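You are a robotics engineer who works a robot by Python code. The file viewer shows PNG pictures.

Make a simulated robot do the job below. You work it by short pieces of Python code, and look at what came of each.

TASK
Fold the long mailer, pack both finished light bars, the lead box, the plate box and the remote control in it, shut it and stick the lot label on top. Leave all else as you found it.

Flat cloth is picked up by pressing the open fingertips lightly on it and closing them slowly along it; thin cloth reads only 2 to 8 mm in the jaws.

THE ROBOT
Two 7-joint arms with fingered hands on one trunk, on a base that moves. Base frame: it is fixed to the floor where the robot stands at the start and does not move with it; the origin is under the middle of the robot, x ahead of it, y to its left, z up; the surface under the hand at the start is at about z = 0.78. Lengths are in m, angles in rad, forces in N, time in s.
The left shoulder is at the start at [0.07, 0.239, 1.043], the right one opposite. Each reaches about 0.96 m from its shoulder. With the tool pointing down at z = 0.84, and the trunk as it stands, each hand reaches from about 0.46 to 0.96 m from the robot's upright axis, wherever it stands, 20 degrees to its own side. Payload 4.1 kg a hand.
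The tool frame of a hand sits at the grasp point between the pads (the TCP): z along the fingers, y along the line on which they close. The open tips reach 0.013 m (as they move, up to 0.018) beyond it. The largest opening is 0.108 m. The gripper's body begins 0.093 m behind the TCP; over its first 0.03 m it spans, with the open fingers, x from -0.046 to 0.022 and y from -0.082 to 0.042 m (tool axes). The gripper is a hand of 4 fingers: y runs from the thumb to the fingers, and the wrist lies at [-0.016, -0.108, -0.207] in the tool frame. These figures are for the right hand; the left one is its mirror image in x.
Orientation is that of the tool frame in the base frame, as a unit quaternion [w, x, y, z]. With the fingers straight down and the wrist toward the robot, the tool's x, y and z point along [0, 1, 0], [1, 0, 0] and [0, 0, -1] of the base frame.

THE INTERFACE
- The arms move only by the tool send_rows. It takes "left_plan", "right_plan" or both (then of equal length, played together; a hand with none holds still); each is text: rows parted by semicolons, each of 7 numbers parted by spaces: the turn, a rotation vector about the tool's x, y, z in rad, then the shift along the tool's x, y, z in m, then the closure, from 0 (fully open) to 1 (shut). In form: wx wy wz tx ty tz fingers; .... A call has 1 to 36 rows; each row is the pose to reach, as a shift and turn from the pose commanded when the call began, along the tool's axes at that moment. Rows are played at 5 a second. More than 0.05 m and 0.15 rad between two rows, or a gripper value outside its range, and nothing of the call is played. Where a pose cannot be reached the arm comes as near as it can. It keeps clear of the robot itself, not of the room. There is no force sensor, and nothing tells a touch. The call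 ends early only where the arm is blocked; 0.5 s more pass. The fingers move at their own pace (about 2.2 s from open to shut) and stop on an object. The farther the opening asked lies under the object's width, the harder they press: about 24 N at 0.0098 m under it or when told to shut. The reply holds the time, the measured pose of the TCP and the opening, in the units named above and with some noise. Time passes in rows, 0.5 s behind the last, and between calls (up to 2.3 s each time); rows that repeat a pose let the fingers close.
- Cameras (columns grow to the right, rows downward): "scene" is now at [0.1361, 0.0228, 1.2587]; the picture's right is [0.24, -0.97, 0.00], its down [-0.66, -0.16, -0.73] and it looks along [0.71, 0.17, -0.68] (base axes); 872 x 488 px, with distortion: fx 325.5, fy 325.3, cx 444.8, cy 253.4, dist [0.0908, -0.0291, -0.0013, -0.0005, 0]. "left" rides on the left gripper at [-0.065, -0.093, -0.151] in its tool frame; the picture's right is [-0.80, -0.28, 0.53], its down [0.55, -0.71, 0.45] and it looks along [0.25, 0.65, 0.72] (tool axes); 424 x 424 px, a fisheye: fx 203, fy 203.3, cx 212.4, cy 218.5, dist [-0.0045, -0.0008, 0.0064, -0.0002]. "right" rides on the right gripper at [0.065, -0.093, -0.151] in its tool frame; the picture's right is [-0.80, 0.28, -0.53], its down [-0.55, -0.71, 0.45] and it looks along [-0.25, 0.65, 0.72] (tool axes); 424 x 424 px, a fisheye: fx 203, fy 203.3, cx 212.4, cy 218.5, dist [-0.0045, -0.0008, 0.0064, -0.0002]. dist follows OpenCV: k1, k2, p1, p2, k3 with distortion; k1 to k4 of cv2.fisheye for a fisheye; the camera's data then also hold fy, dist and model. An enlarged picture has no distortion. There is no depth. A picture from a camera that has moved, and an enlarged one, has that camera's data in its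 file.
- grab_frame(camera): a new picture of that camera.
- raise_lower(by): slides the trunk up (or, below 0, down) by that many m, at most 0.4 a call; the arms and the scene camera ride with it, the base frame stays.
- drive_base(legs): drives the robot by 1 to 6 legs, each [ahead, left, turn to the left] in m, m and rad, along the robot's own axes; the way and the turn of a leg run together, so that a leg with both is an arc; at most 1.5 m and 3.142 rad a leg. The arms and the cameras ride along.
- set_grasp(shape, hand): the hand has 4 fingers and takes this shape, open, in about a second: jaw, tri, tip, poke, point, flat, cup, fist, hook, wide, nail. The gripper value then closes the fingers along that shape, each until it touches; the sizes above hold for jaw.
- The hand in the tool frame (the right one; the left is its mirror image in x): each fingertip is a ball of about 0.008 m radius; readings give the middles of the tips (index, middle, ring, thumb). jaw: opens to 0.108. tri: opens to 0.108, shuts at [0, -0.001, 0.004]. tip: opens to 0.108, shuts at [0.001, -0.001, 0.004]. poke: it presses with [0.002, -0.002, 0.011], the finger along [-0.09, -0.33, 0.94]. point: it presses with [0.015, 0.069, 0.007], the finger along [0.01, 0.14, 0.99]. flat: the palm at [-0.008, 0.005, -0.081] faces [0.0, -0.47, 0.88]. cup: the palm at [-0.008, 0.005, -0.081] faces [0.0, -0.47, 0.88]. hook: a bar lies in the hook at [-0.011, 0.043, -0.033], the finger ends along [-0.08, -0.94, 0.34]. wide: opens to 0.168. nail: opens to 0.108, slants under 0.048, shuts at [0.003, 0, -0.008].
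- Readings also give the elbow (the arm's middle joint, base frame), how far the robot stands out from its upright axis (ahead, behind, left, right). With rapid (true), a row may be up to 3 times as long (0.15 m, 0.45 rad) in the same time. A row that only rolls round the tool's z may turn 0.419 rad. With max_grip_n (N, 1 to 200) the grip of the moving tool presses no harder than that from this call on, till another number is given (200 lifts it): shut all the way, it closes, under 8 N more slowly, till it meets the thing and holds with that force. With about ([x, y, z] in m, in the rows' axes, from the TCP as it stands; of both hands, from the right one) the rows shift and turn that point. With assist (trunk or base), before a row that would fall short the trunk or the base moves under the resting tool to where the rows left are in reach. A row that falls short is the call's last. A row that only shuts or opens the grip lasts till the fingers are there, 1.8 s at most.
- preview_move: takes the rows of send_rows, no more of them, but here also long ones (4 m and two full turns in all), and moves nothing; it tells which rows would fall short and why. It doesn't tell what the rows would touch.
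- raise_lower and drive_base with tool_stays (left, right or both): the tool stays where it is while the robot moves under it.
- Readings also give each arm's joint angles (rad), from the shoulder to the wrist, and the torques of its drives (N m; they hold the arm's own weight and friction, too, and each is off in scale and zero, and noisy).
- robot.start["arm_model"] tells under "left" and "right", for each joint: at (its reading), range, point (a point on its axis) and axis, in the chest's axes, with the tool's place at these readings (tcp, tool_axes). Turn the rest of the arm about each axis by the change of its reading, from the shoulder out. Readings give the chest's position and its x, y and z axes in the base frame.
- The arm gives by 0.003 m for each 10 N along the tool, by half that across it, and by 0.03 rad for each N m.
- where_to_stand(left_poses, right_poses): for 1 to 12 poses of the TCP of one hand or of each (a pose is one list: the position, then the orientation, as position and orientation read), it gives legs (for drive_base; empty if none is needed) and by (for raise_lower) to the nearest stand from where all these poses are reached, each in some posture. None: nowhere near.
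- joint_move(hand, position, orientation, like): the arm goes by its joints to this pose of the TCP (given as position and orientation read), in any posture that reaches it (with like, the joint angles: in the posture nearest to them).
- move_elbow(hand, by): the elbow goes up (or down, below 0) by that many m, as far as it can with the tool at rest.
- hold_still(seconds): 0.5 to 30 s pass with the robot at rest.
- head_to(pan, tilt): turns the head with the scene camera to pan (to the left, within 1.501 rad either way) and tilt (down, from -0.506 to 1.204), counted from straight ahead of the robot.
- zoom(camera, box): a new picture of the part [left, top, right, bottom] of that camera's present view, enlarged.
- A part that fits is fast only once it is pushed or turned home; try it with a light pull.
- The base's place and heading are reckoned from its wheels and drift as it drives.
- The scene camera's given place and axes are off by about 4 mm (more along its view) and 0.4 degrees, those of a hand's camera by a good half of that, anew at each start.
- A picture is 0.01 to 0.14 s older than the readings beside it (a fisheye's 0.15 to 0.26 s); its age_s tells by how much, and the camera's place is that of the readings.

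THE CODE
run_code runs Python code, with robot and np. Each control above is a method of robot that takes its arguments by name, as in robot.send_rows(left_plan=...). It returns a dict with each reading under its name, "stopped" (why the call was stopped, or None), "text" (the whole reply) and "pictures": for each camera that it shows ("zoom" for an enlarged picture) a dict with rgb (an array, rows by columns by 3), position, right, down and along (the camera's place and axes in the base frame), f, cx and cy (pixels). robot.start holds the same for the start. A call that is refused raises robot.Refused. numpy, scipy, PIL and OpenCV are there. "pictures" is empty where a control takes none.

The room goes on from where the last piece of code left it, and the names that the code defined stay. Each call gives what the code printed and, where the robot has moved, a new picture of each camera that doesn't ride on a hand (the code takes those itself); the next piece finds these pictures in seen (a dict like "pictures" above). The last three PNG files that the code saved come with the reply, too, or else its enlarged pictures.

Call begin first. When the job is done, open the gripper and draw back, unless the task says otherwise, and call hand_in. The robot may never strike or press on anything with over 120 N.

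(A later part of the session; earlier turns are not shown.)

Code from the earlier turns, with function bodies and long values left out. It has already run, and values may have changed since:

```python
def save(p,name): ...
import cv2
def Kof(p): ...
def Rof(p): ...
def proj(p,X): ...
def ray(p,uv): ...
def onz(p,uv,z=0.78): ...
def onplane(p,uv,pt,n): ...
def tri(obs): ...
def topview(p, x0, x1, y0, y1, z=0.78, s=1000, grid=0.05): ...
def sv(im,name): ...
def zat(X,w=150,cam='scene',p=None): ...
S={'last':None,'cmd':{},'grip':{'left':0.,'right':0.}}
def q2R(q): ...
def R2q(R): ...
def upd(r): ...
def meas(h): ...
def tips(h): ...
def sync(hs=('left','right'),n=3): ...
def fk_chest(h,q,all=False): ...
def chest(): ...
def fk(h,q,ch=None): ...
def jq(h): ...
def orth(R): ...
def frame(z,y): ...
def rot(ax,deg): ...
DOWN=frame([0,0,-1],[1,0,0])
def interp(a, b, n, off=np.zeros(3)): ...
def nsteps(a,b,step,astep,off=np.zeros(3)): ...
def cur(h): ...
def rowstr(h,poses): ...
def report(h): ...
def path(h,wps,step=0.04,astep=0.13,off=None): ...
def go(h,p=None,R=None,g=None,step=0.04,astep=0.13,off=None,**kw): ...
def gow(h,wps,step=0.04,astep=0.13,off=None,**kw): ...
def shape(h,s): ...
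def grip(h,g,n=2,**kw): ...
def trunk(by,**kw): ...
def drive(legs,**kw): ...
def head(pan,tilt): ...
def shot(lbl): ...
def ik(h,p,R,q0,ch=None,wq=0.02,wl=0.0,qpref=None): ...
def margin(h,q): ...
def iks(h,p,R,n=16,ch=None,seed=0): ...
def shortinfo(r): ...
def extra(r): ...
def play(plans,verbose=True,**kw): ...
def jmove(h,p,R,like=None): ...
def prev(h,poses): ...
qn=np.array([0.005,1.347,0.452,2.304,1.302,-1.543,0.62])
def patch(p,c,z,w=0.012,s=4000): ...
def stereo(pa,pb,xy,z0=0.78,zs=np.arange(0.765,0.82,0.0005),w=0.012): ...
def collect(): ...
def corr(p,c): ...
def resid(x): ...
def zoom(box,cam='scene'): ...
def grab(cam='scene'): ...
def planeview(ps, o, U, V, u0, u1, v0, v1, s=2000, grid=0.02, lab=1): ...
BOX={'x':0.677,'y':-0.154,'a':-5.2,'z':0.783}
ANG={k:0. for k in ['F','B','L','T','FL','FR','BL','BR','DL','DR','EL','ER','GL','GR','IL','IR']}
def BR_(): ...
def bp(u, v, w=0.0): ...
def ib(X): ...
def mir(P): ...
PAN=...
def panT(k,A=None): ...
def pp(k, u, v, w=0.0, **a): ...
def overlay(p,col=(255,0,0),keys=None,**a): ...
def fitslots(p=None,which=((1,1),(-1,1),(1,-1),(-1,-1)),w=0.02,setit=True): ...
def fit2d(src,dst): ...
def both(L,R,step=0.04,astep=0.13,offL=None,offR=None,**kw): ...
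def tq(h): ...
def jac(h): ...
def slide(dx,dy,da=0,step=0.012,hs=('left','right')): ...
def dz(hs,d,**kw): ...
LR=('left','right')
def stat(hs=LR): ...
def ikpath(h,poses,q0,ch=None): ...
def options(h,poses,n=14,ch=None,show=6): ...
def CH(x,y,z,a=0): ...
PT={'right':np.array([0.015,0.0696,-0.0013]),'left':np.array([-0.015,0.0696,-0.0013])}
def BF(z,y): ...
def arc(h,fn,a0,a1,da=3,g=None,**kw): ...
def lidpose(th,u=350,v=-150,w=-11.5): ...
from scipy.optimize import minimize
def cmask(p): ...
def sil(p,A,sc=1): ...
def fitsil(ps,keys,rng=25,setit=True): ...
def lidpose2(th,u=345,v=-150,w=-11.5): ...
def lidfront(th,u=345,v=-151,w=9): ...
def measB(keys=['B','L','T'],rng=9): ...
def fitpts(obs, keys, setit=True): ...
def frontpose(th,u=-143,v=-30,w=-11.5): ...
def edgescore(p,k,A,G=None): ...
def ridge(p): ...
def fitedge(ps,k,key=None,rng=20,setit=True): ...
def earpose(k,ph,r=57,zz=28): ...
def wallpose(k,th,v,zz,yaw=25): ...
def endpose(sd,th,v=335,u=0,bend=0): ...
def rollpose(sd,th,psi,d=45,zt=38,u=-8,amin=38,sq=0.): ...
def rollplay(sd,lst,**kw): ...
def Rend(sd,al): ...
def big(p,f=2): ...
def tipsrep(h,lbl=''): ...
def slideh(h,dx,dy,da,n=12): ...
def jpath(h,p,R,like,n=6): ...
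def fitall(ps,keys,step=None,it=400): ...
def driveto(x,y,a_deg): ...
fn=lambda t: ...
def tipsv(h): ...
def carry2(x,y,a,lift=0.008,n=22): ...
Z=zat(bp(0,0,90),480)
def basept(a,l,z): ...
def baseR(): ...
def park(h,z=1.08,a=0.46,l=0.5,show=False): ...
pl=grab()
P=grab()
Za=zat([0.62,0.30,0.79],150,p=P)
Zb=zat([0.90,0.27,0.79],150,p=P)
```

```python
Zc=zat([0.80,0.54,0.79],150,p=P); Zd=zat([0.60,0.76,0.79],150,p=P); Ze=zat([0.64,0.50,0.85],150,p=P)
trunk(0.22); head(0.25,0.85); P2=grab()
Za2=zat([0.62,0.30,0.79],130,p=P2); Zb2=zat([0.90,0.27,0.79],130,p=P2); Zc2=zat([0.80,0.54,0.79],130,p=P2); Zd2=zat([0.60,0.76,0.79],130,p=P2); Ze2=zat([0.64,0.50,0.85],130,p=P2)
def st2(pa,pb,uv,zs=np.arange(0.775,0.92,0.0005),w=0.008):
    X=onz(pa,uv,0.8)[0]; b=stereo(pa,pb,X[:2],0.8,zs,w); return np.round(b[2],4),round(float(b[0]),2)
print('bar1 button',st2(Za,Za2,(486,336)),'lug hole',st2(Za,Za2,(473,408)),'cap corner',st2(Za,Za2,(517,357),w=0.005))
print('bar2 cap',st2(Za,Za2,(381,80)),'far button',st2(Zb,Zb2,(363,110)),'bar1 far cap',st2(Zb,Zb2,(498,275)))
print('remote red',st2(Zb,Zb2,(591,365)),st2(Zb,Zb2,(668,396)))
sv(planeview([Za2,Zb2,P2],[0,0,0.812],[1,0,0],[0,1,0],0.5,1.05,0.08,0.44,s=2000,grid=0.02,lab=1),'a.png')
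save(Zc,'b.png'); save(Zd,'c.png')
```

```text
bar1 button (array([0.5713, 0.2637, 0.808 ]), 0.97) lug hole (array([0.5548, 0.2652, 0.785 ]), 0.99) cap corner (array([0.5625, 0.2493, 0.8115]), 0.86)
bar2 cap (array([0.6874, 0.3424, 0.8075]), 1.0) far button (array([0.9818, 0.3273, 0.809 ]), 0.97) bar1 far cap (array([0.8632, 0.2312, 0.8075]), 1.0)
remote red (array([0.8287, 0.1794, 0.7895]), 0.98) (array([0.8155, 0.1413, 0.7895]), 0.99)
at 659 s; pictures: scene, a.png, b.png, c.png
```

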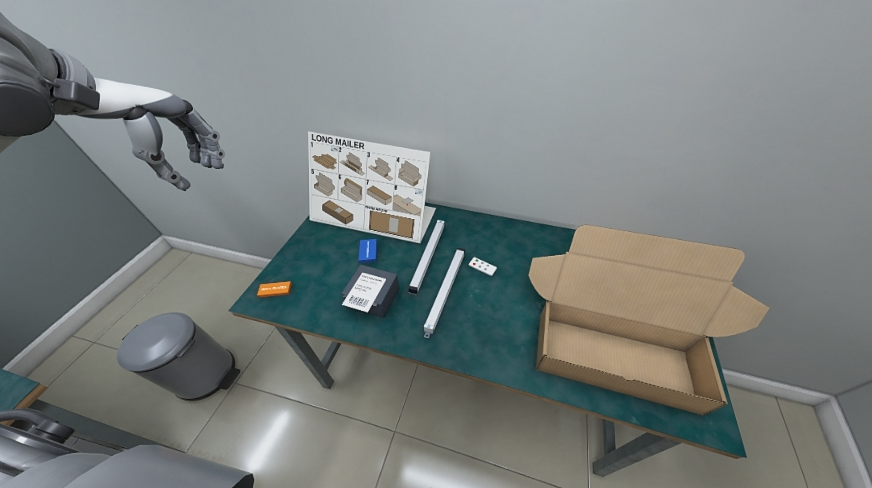

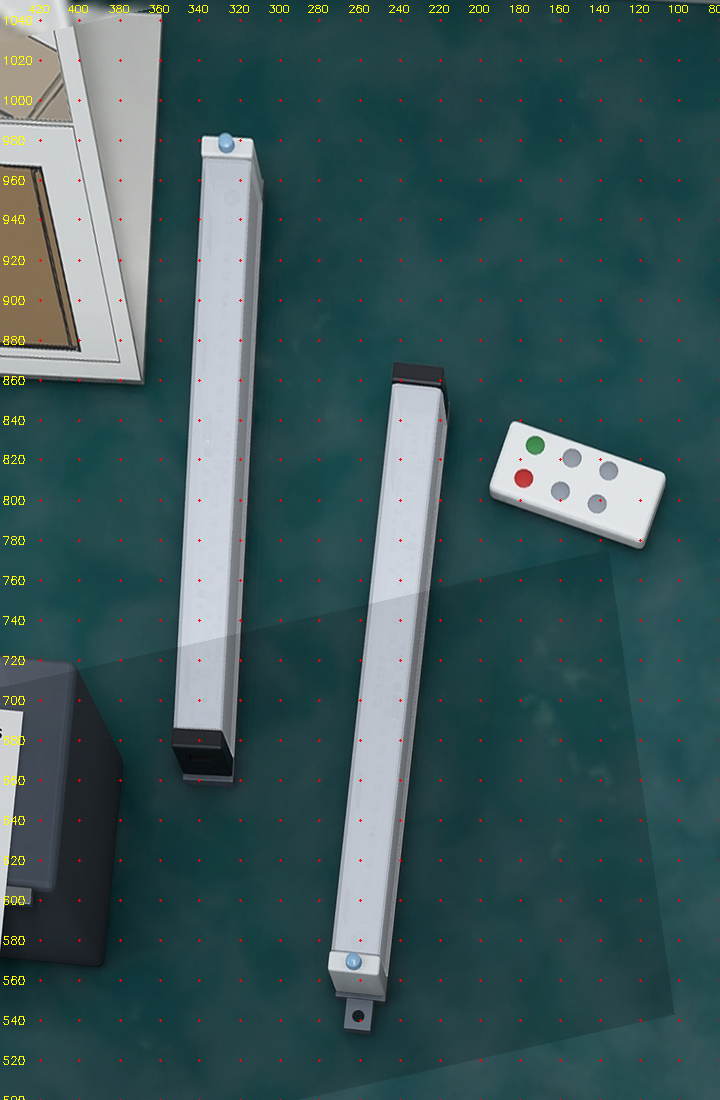

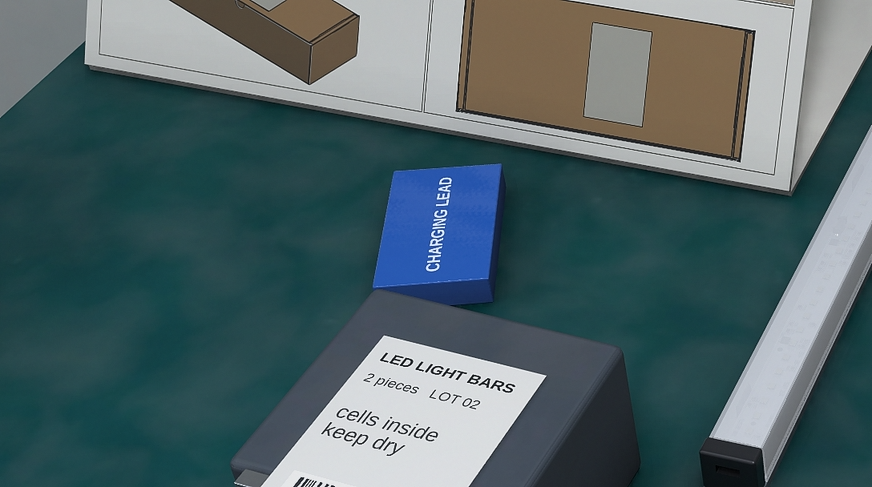

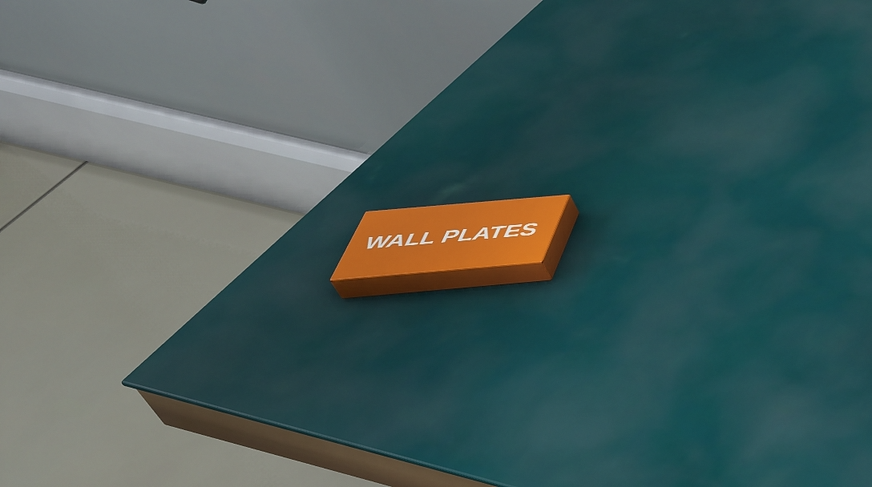

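```python
print('lead',st2(Zc,Zc2,(440,225),w=0.012),'plates',st2(Zd,Zd2,(450,237),w=0.012))
zl=st2(Zc,Zc2,(440,225),w=0.012)[0][2]; zp=st2(Zd,Zd2,(450,237),w=0.012)[0][2]
def rectinfo(C):
    C=np.array(C); c=C.mean(0); e1=(C[1]-C[0]+C[2]-C[3])/2; e2=(C[3]-C[0]+C[2]-C[1])/2
    print('centre',c,'e1 %.1f mm at %.1f deg'%(np.linalg.norm(e1)*1000,np.degrees(np.arctan2(e1[1],e1[0]))),'e2 %.1f mm at %.1f'%(np.linalg.norm(e2)*1000,np.degrees(np.arctan2(e2[1],e2[0])))); return c
rectinfo(onz(Zc,[(373,287),(394,171),(501,164),(489,279)],zl))
rectinfo(onz(Zd,[(330,280),(543,262),(570,195),(365,211)],zp))
rectinfo(onz(Zb,[(553,368),(713,434),(746,385),(587,323)],0.7895))
print('bar1 near cap',onz(Za,[(452,343),(517,357)],0.8075),'far',onz(Zb,[(477,260),(526,268)],0.8075),'lug',onz(Za,[(450,421),(484,428)],0.785),'plate',onz(Za,[(451,379),(517,396)],0.784))
print('bar2 near cap',onz(Za,[(347,90),(404,100)],0.8075),'far',onz(Zb,[(343,105),(386,111)],0.8075),'plate',onz(Za,[(350,135),(406,145)],0.78))
save(Ze,'a.png'); save(Ze2,'b.png')
```

```text
lead (array([0.8065, 0.5345, 0.7965]), 0.98) plates (array([0.602 , 0.7481, 0.793 ]), 0.93)
centre [0.8078 0.5353 0.7965] e1 89.4 mm at 19.4 deg e2 54.5 mm at -71.3
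centre [0.6026 0.7472 0.793 ] e1 85.0 mm at -70.7 deg e2 39.4 mm at 20.3
centre [0.8267 0.1518 0.7895] e1 83.4 mm at -109.2 deg e2 37.5 mm at -18.0
bar1 near cap [[0.5659 0.2754 0.8075]
 [0.5652 0.2502 0.8075]] far [[0.8722 0.2435 0.8075]
 [0.8714 0.2189 0.8075]] lug [[0.5475 0.2721 0.785 ]
 [0.5475 0.2589 0.785 ]] plate [[0.5659 0.2772 0.784 ]
 [0.5642 0.2507 0.784 ]]
bar2 near cap [[0.6788 0.3547 0.8075]
 [0.6786 0.3294 0.8075]] far [[0.9862 0.3397 0.8075]
 [0.9858 0.3155 0.8075]] plate [[0.6777 0.3555 0.78  ]
 [0.6776 0.3302 0.78  ]]
at 659 s; pictures: a.png, b.png
```

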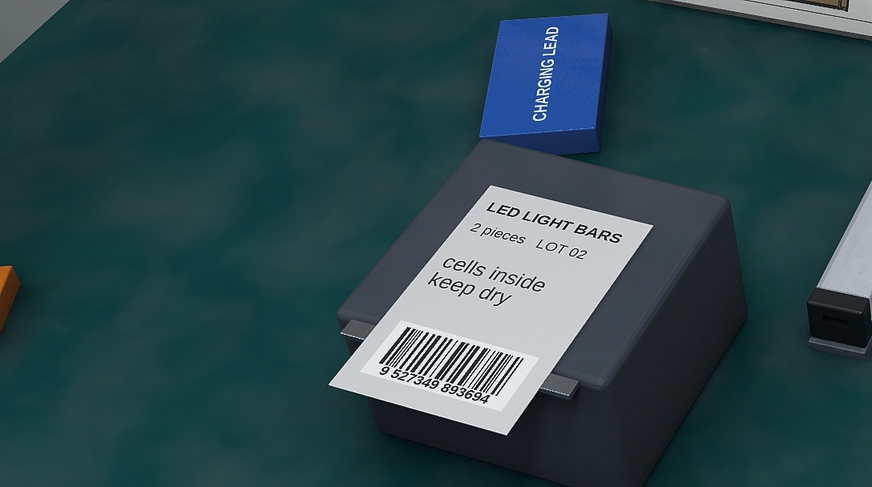

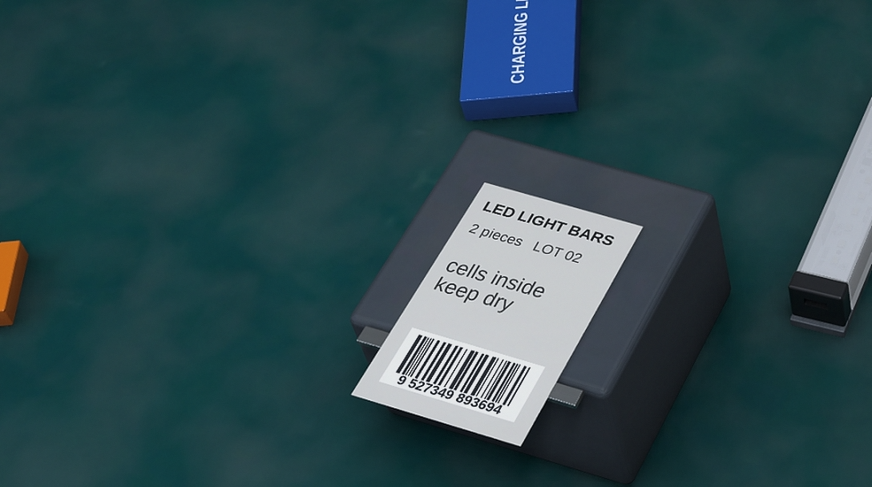

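```python
driveto(0.06,0.33,0)
trunk(1.23-S['last']['chest position'][2])
head(-0.05,0.8); P=grab()
Za=zat([0.62,0.28,0.80],160,p=P); Zb=zat([0.90,0.27,0.80],150,p=P)
sv(planeview([Za,Zb,P],[0,0,0.8075],[1,0,0],[0,1,0],0.52,1.02,0.10,0.42,s=2200,grid=0.02,lab=1),'a.png')
Rb=rot('z',84)@DOWN
o=options('right',[(np.array([0.72,0.247,0.95]),Rb),(np.array([0.72,0.247,0.797]),Rb),(np.array([0.62,0.18,1.0]),rot('z',40)@DOWN),(np.array([0.6,0.12,1.0]),DOWN)],show=4); print(jq('right'))
```

```text
[0.0623, 0.3314, 0.008]
m 0.05 [ 1.98  0.54 -2.46  1.35 -2.77 -0.63 -1.68] -> [ 2.23  0.94 -2.45  2.16 -2.25  0.65 -1.15] elbow [0.51 0.07 1.4 ]
m 0.04 [ 0.93  0.64 -0.69  1.64  1.44 -1.34 -0.52] -> [ 0.52  0.62 -0.45  2.41  0.46 -1.97  0.92] elbow [ 0.46 -0.07  1.08]
m 0.03 [ 0.91  0.61 -0.63  1.64  1.4  -1.39 -0.53] -> [ 0.51  0.6  -0.44  2.4   0.45 -1.98  0.9 ] elbow [ 0.46 -0.06  1.07]
m 0.03 [ 0.79  0.05  0.03  1.58  0.79 -1.97 -0.83] -> [ 0.51  0.6  -0.44  2.4   0.45 -1.98  0.9 ] elbow [0.43 0.12 0.98]
[-0.094  1.293  0.56   2.314  1.3   -1.56   0.56 ]
at 667 s; pictures: scene, a.png
```

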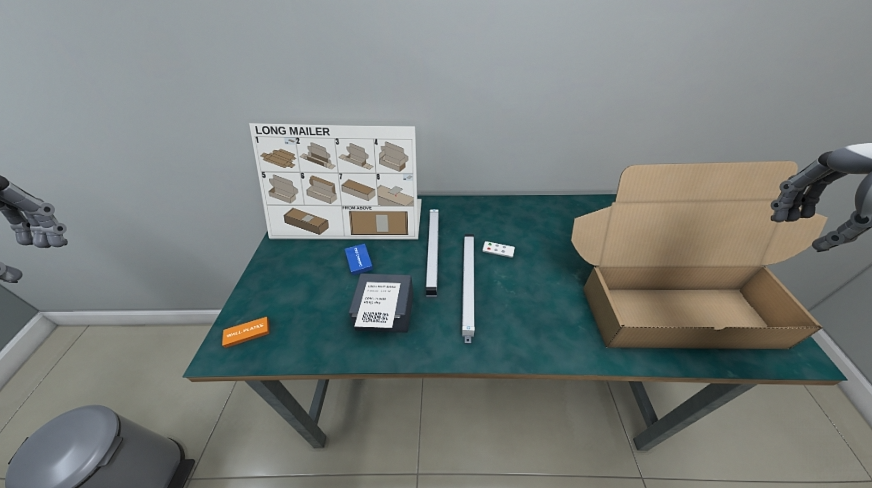

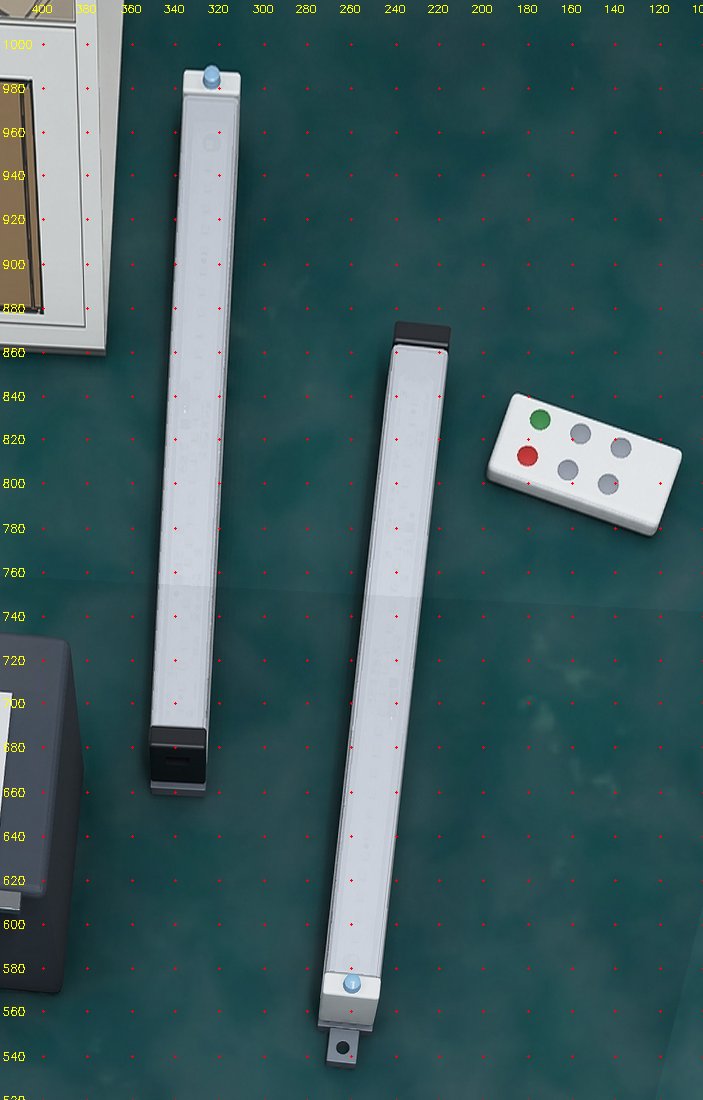

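```python
Rb=rot('z',84)@DOWN; c1=np.array([0.7208,0.2443,0.797])
c1=c1+Rb[:,0]*0.005
W=[([0.56,0.18,1.06],rot('z',60)@DOWN,0.52),(c1+[0,0,0.10],Rb)]
t=prev('right',path('right',W+[(c1,)],step=0.3,astep=1)); print(t); assert 'every row' in t
gow('right',W)
go('right',c1+[0,0,0.04],verbose=True)
Z=zat(c1,200); im=Z['rgb'].copy()
for X in tips('right'): cv2.circle(im,tuple(int(v) for v in proj(Z,X)[0]),3,(255,0,0),-1)
sv(im,'a.png'); save(grab('right'),'b.png'); print(tips('right'))
```

```text
every row is in reach
right fingertips at the last pose, as now bent (base frame): [[0.709, 0.274, 0.792], [0.727, 0.272, 0.792], [0.745, 0.271, 0.795], [0.714, 0.216, 0.793]]
{"right joints allow a turn about the tool's z of": [2.443, -2.618]}
right p [0.7156 0.2461 0.8946] err mm [-0.2  1.3 -2.4] deg [-0.1  0.1 -0.1] gap 0.0513 q [ 0.86  0.63 -0.72  1.64  1.39 -1.28 -0.56]
{"right joints allow a turn about the tool's z of": [2.793, -2.443]}
right p [0.7131 0.2457 0.8344] err mm [-2.7  0.9 -2.6] deg [-0.1  0.1  0. ] gap 0.0513 q [ 0.8   0.59 -0.76  1.57  1.35 -1.2  -0.65]
[[0.7083 0.2812 0.8302]
 [0.7254 0.2777 0.8306]
 [0.7437 0.2762 0.8336]
 [0.7128 0.2113 0.8312]]
at 672 s; pictures: scene, a.png, b.png
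```

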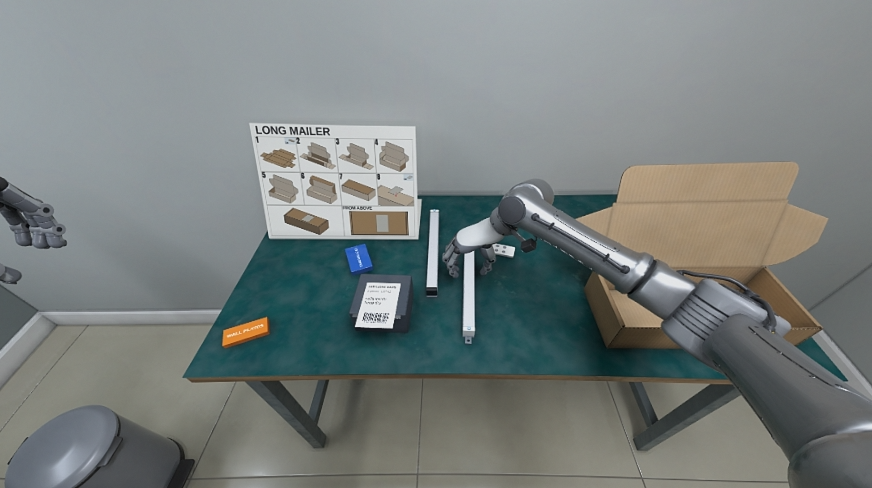

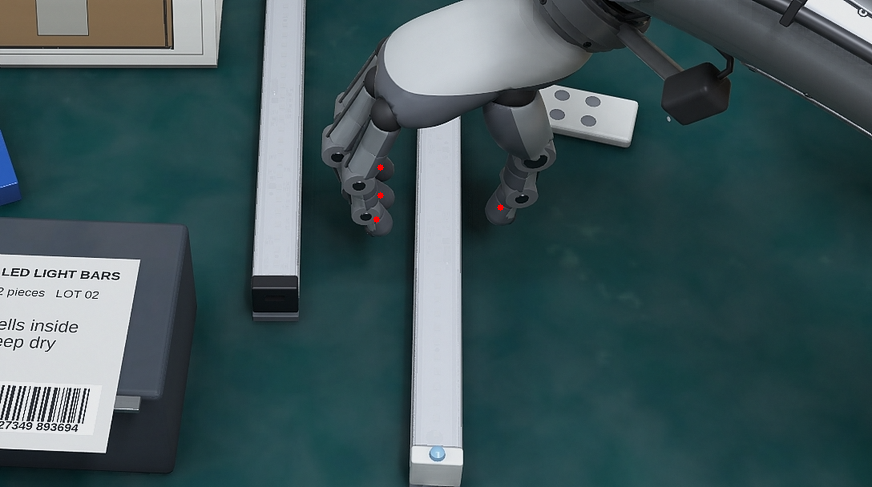

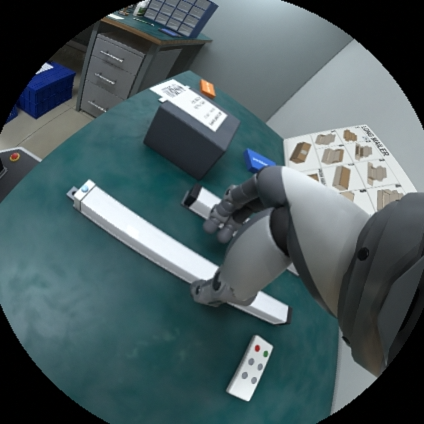

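```python
go('right',c1+[0.001,0,0.002],step=0.012)
grip('right',1.0,n=3,max_grip_n=16)
pg,Rg=meas('right')
def holdrel(h,c,ang):   # object frame relative to the tool
    p,R=meas(h); return (R.T@(np.array(c)-p),R.T@rot('z',ang))
HB=holdrel('right',[0.7208,0.2443,0.78],-6.1)
go('right',S['cmd']['right'][0]+[0,0,0.02],step=0.006,verbose=False)
go('right',S['cmd']['right'][0]+[0,0,0.12],step=0.02)
def boxwire(p,c,R,lo,hi,im=None,col=(255,0,0)):
    im=p['rgb'].copy() if im is None else im
    C=np.array([[x,y,z] for x in(lo[0],hi[0]) for y in(lo[1],hi[1]) for z in(lo[2],hi[2])])@R.T+c
    for i,j in[(0,1),(2,3),(4,5),(6,7),(0,2),(1,3),(4,6),(5,7),(0,4),(1,5),(2,6),(3,7)]:
        uv=proj(p,np.linspace(C[i],C[j],8)); cv2.polylines(im,[(uv*16).astype(np.int32)],False,col,1,cv2.LINE_AA,4)
    return im
def heldpose(h,H): p,R=meas(h); return p+R@H[0],R@H[1]
BAR=((-0.154,-0.0125,0),(0.154,0.0125,0.0275))
Z=zat(meas('right')[0],330); sv(boxwire(Z,*heldpose('right',HB),*BAR),'a.png')
```

```text
{"right joints allow a turn about the tool's z of": [2.967, -1.571]}
right p [0.7168 0.246  0.798 ] err mm [-0.   1.2 -1. ] deg [-0.1  0.1 -0.1] gap 0.0513 q [ 0.78  0.55 -0.78  1.48  1.33 -1.16 -0.71]
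{"right joints allow a turn about the tool's z of": [2.967, -1.571]}
right p [0.7168 0.2462 0.7984] err mm [-0.   1.4 -0.6] deg [-0.1  0.1  0. ] gap 0.0207 q [ 0.78  0.55 -0.78  1.49  1.33 -1.16 -0.71]
{"right joints allow a turn about the tool's z of": [2.094, -2.618]}
right p [0.7192 0.244  0.9365] err mm [ 2.4 -0.8 -2.5] deg [-0.1  0.1 -0.1] gap 0.0211 q [ 0.9   0.65 -0.69  1.67  1.43 -1.33 -0.53]
at 678 s; pictures: scene, a.png
```

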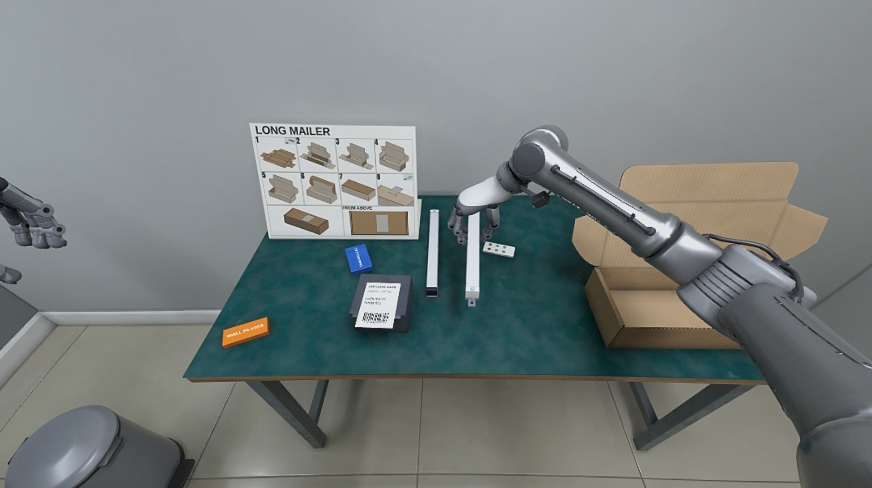

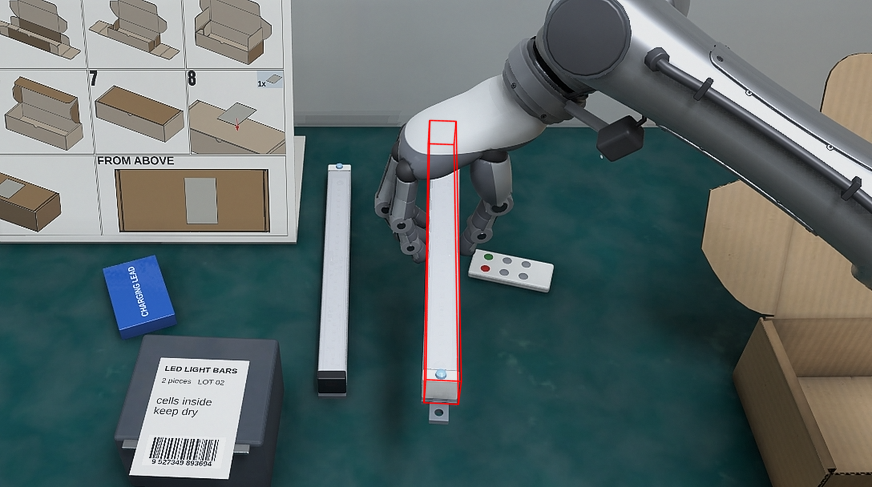

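```python
def drivekeep(legs):
    # keep my own record of the commanded poses, moved with the base
    X0=S['last']['robot x, y, heading']; old={h:S['cmd'][h] for h in LR}; m0={h:meas(h) for h in LR}
    drive(legs)
drive([[-0.17,0,0]])
go('right',basept(0.66,-0.19,0.945),rot('z',-2.6)@DOWN,astep=0.09)
driveto(-0.11,0.0,0)
head(-0.2,0.75)
Z=zat(bp(0,0,90),430); sv(boxwire(Z,*heldpose('right',HB),*BAR,im=overlay(Z)),'a.png')
```

```text
[-0.1068, 0.3304, 0.007]
{"right joints allow a turn about the tool's z of": [1.745, -4.014]}
right p [0.5537 0.1462 0.944 ] err mm [-0.8  1.2 -1. ] deg [ 0.2 -0.3  0.2] gap 0.0214 q [ 0.66  0.63 -0.64  2.    0.42 -1.64  0.97]
[-0.1143, 0.0043, -0.006]
at 690 s; pictures: scene, a.png
```

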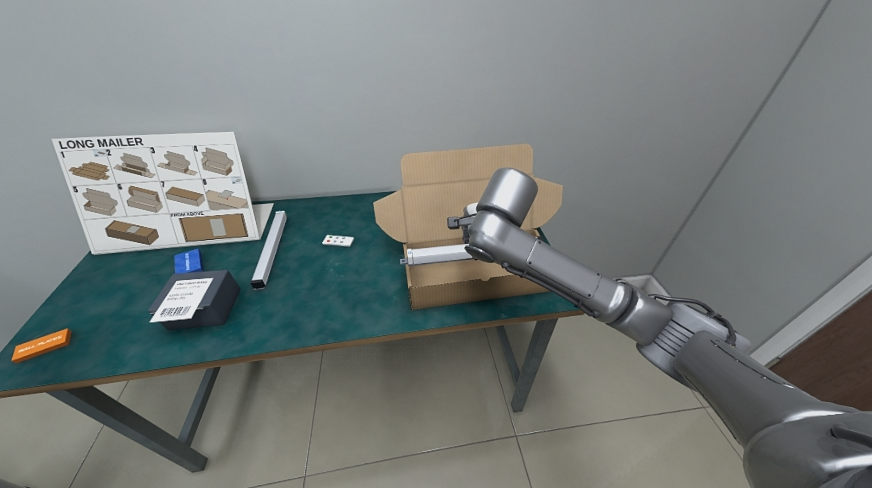

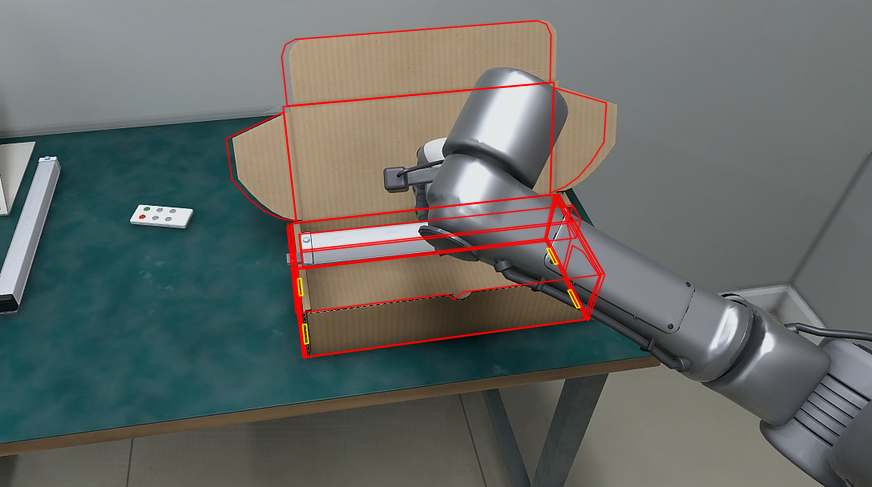

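```python
def sil(p,A,sc=1):
    H,W=p['rgb'].shape[:2]; m=np.zeros((H,W),np.uint8); Rb_=BR_(); o=np.array([BOX['x'],BOX['y'],BOX['z']])
    for k in PAN:
        R,t=panT(k,A)
        for w in(0,-3):
            P=np.array([(u,v,w) for u,v in PAN[k][3]])@R.T+t
            P=P@Rb_.T/1000+o
            if p.get('model'):
                P=np.vstack([P,P[:1]]); P=np.vstack([np.linspace(P[i],P[i+1],5) for i in range(len(P)-1)])
            uv=proj(p,P)
            if np.abs(uv).max()<5000: cv2.fillPoly(m,[(uv*16).astype(np.int32)],1,8,4)
    return m
def gmask(p):
    im=p['rgb'].astype(int); return ((im[...,1]-im[...,0]>20)&(im[...,2]-im[...,0]>12)).astype(np.uint8)
def fitall(ps,keys,it=400,wall=0.15):
    if isinstance(ps,dict): ps=[ps]
    Ws=[]
    for p in ps:
        c=cmask(p).astype(np.float32); g=gmask(p).astype(np.float32); Ws.append(g+wall*(1-c-g).clip(0,1)-c)
    B0_=dict(BOX); A0=dict(ANG)
    def put(x):
        for k,v in zip(keys,x):
            if k in('x','y'): BOX[k]=float(B0_[k]+v/1000)
            elif k=='a': BOX[k]=float(B0_[k]+v/3)
            else: ANG[k]=float(A0[k]+v/2)
    def cost(x): put(x); return sum(float((sil(p,ANG)*W).sum()) for p,W in zip(ps,Ws))
    x=np.zeros(len(keys))
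    for st in (8,3):
        s=minimize(cost,x,method='Nelder-Mead',options=dict(initial_simplex=x+np.vstack([np.zeros(len(keys)),st*np.eye(len(keys))]),xatol=0.1,fatol=3,maxfev=it)); x=s.x
    put(x); print({k:round(float(BOX[k] if k in BOX else ANG[k]),4 if k in 'xy' else 1) for k in keys})
fitall(Z,['x','y','a'],wall=0.5)
def placepose(h,H,c,R):   # tool pose that puts the held object frame at c,R
    Rt=R@H[1].T; return c-Rt@H[0],Rt
Robj=BR_()@rot('z',-90)
pt,Rt=placepose('right',HB,bp(6,-3,105),Robj); print(ib(pt))
go('right',pt,Rt,step=0.02)
Z=zat(bp(0,0,70),330); sv(boxwire(Z,*heldpose('right',HB),*BAR,im=overlay(Z),col=(0,0,255)),'a.png'); sv(big(grab('right')),'b.png')
```

```text
{'x': 0.6003, 'y': -0.2163, 'a': -2.6}
[  7.4642   1.1793 123.4   ]
{"right joints allow a turn about the tool's z of": [1.047, -2.269]}
right p [ 0.6076 -0.218   0.905 ] err mm [-0.2 -2.6 -1.4] deg [-0.  -0.   0.1] gap 0.022 q [ 0.69  0.62 -0.64  1.73  0.44 -1.43  0.86]
at 691 s; pictures: scene, a.png, b.png
```

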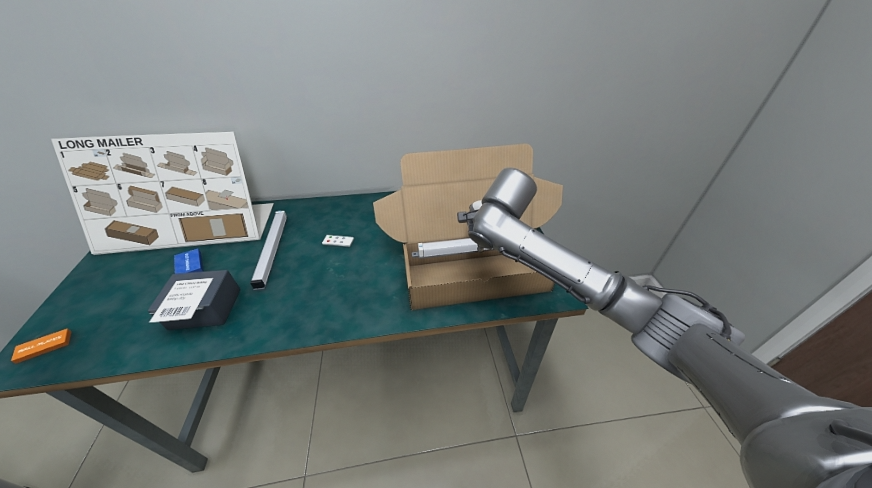

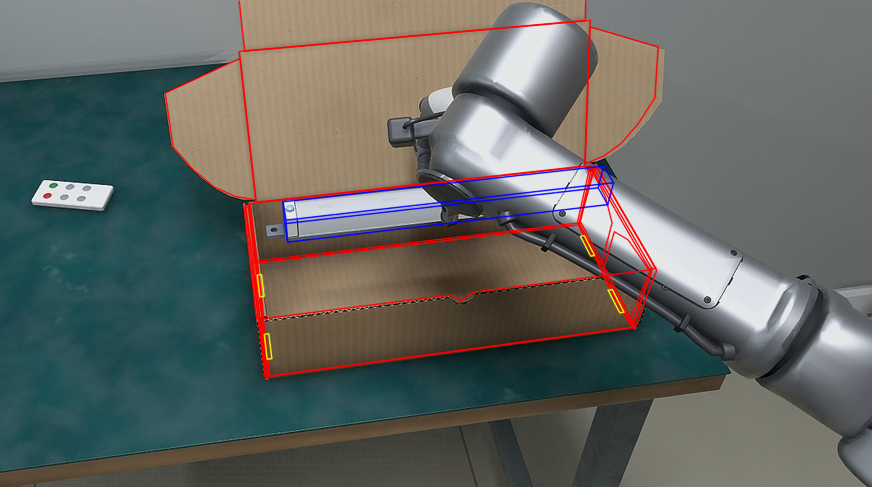

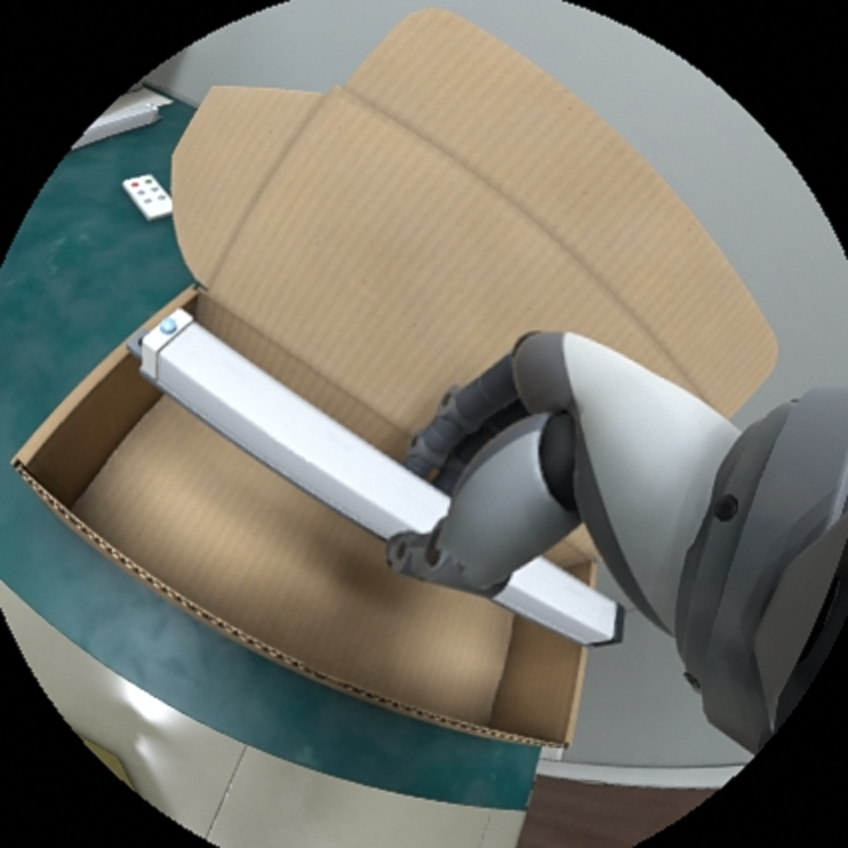

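```python
go('right',*placepose('right',HB,bp(6,-5,60),Robj),step=0.012,verbose=False)
print(ib(heldpose('right',HB)[0]))
sv(big(grab('right')),'a.png')
go('right',*placepose('right',HB,bp(6,-5,10),Robj),step=0.015,verbose=False)
print(ib(heldpose('right',HB)[0]))
go('right',*placepose('right',HB,bp(6,-5,0.5),Robj),step=0.004)
print(ib(heldpose('right',HB)[0]))
grip('right',0.66,n=3,verbose=False)
go('right',S['cmd']['right'][0]+[0,0,0.11],step=0.02,verbose=False)
go('right',bp(-60,-60,170),verbose=False)
sv(big(grab('right')),'b.png')
```

```text
[ 6.1811 -3.8757 60.0969]
[ 6.0766 -3.7803  8.7969]
{"right joints allow a turn about the tool's z of": [2.094, -1.92]}
right p [ 0.6071 -0.2179  0.8008] err mm [-0.6 -0.5 -1.1] deg [-0.  -0.4  0. ] gap 0.0217 q [ 0.6   0.56 -0.71  1.56  0.33 -1.2   0.87]
[ 5.5072 -5.5093 -0.6073]
at 699 s; pictures: scene, a.png, b.png
```

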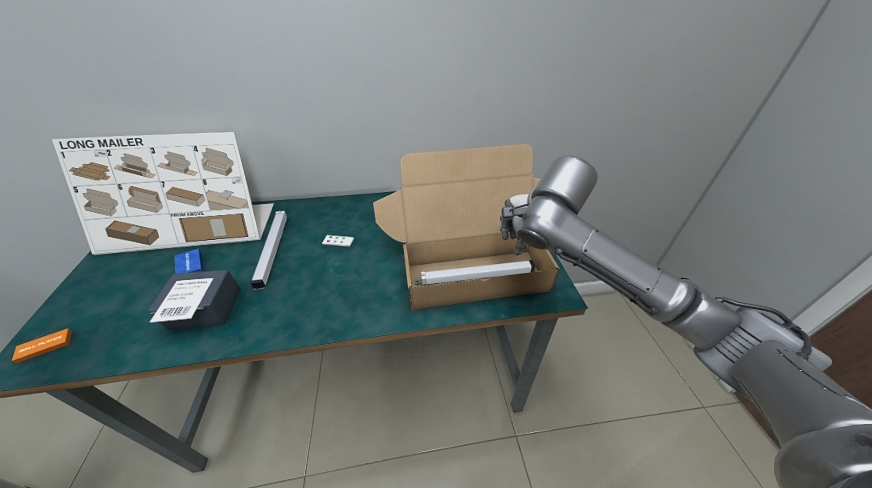

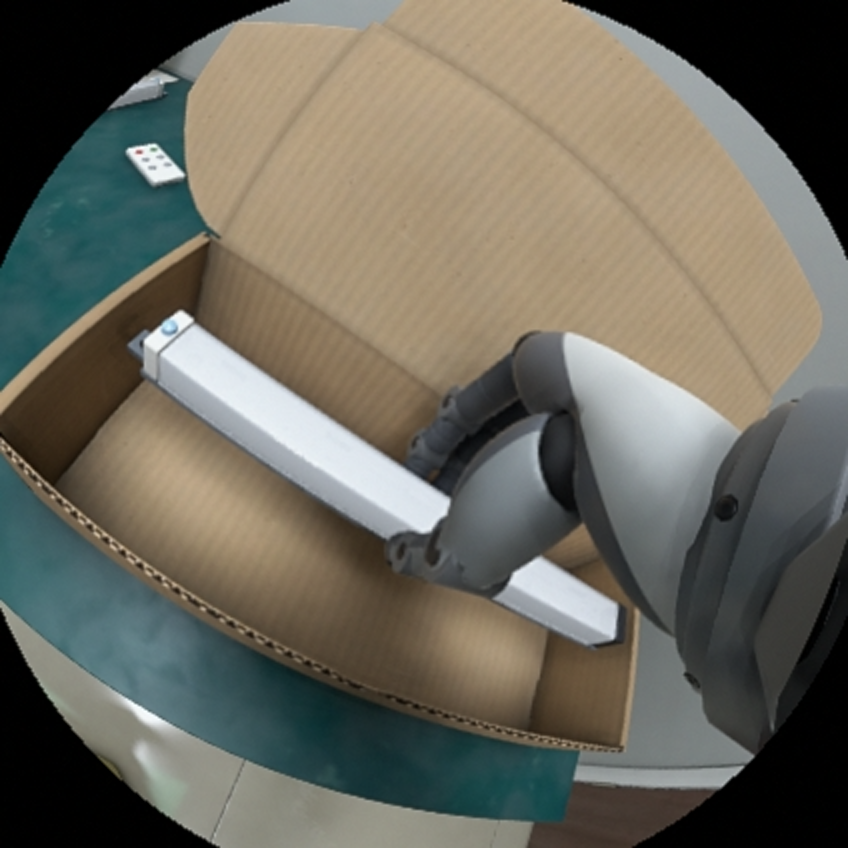

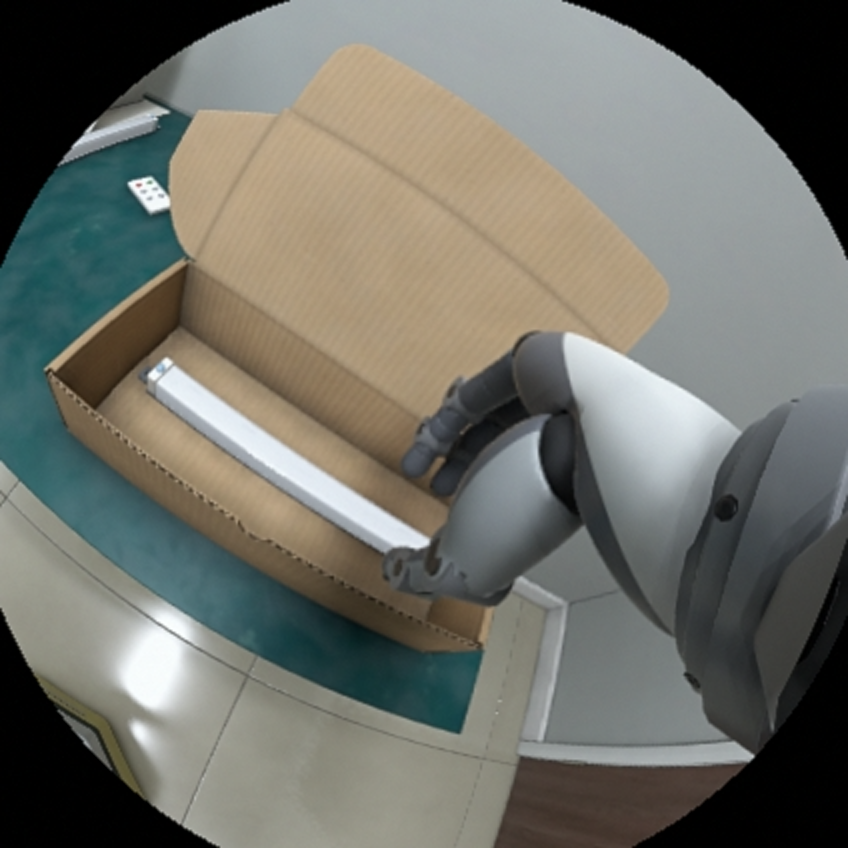

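```python
shape('right','point')
def pushbar(u0,u1,v=-5,z=13):
    Ry=lambda y:BR_()@rot('z',y)@DOWN
    y0=np.interp(u0,[-22,40],[65,40]); y1=np.interp(u1,[-22,40],[65,40])
    gow('right',[(bp(u0,v,130),Ry(y0)),(bp(u0,v,45),)],off=PT['right'],verbose=False)
    go('right',bp(u0,v,z),off=PT['right'],step=0.01,verbose=False); print(ib(tips('right'))[0])
    go('right',bp(u1,v,z),Ry(y1),off=PT['right'],step=0.004,verbose=False); print(ib(tips('right'))[0])
    gow('right',[(bp(u1-8,v,z),),(bp(u1-12,v,120),),(bp(-60,-80,150),Ry(20))],off=PT['right'],step=0.025,verbose=False)
pushbar(-22,39)
go('right',basept(0.56,-0.48,1.05),DOWN,verbose=False)
Z=zat(bp(0,0,70),330); fitall(Z,['x','y','a'],wall=0.5); sv(boxwire(Z,bp(61,-5,0),Robj,*BAR,im=overlay(Z),col=(0,0,255)),'a.png')
```

```text
[-22.3624  -6.6236  11.0403]
[37.6583 -5.8521 11.9689]
{'x': 0.6009, 'y': -0.2167, 'a': -2.3}
at 713 s; pictures: scene, a.png
```

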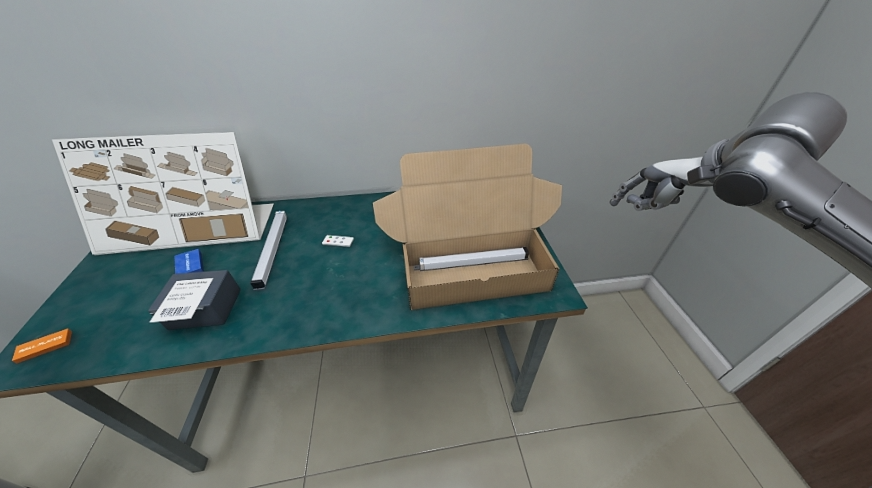

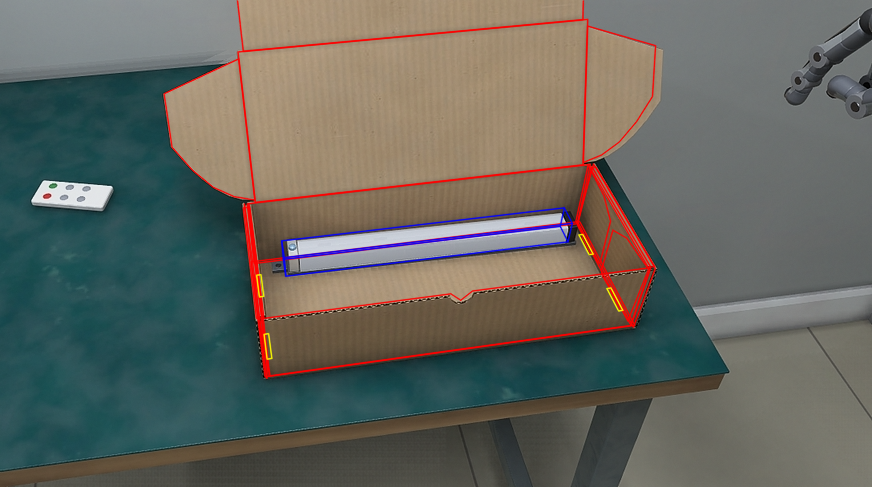

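```python
print('bench',onz(pl,[(274,278),(0,372),(160,318)],0.78),'bin',onz(pl,[(357,362)],0.0))
shape('right','jaw')
go('right',basept(0.50,-0.42,1.14),DOWN,0.52,verbose=False)
go('left',basept(0.48,0.40,1.16),DOWN,verbose=False)
driveto(-0.02,0.42,0); print(S['last']['stands out'])
driveto(0.13,0.42,0)
head(-0.15,0.8); P=grab()
Za=zat([0.72,0.33,0.80],170,p=P); Zb=zat([0.93,0.33,0.80],150,p=P)
sv(planeview([Za,Zb,P],[0,0,0.8075],[1,0,0],[0,1,0],0.62,1.02,0.22,0.46,s=2500,grid=0.02,lab=1),'a.png')
```

```text
bench [[ 0.242   1.1105  0.78  ]
 [-0.2965  1.1503  0.78  ]
 [-0.0232  1.1253  0.78  ]] bin [[0.4738 1.2851 0.    ]]
[-0.0219, 0.424, 0.012]
[0.567, 0.289, 0.693, 0.693]
[0.1312, 0.4225, -0.001]
at 724 s; pictures: scene, a.png
```

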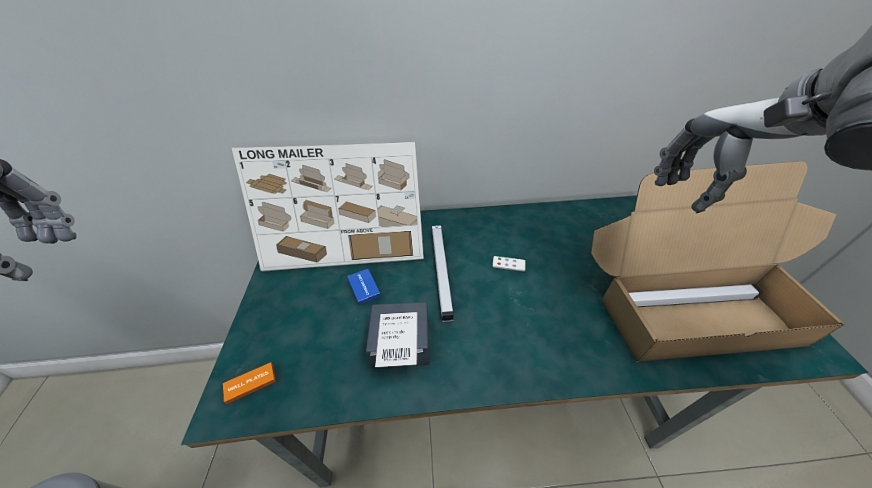

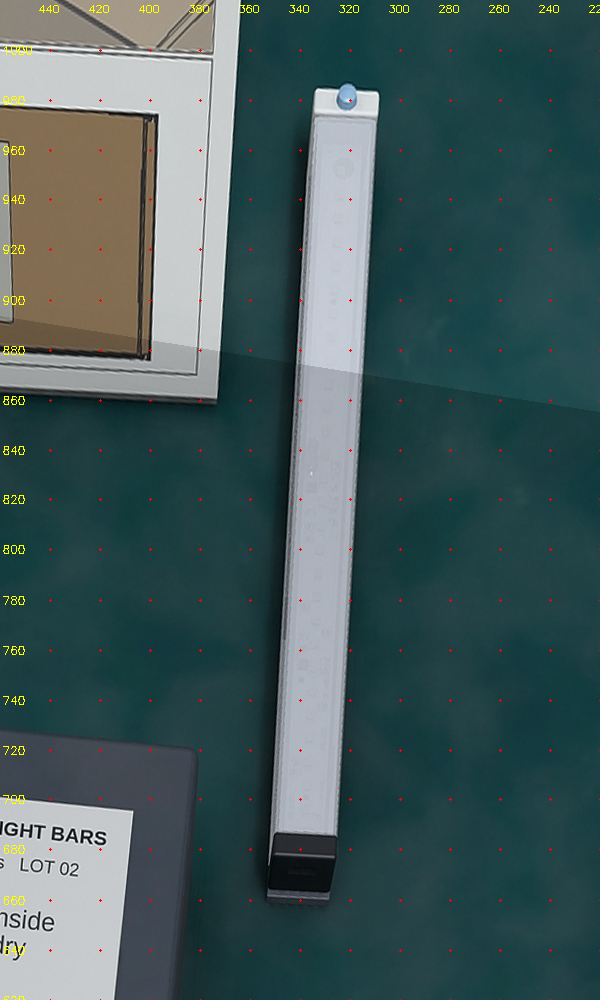

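```python
go('right',[0.66,0.26,1.13],rot('z',65)@DOWN,verbose=False)
trunk(1.16-S['last']['chest position'][2])
Rb=rot('z',86.9)@DOWN; cb2=np.array([0.830,0.3297,0.78]); c2=cb2+Rb[:,0]*0.020+[0,0,0.0185]
W=[(c2+[-0.02,0,0.12],Rb,0.54),(c2+[0,0,0.04],)]
t=prev('right',path('right',W+[(c2,)],step=0.3,astep=1)); print(t); assert 'every row' in t
gow('right',W,step=0.03); print(S['last']['right_elbow'])
Z=zat(c2,240); im=Z['rgb'].copy()
for X in tips('right'): cv2.circle(im,tuple(int(v) for v in proj(Z,X)[0]),3,(255,0,0),-1)
sv(im,'a.png'); save(grab('right'),'b.png'); print(tips('right'))
```

```text
every row is in reach
right fingertips at the last pose, as now bent (base frame): [[0.804, 0.364, 0.794], [0.823, 0.363, 0.795], [0.84, 0.364, 0.799], [0.812, 0.297, 0.796]]
{"right joints allow a turn about the tool's z of": [2.269, -2.443]}
right p [0.8098 0.3303 0.8385] err mm [-0.2 -0.5  0. ] deg [-0.3 -0.1  0.1] gap 0.0504 q [ 0.92  0.58 -0.69  1.52  1.43 -1.34 -0.68]
[0.5285, 0.0404, 0.9985]
[[0.8018 0.3638 0.8331]
 [0.8216 0.3632 0.8345]
 [0.8386 0.3635 0.8391]
 [0.8115 0.296  0.8363]]
at 730 s; pictures: scene, a.png, b.png
```

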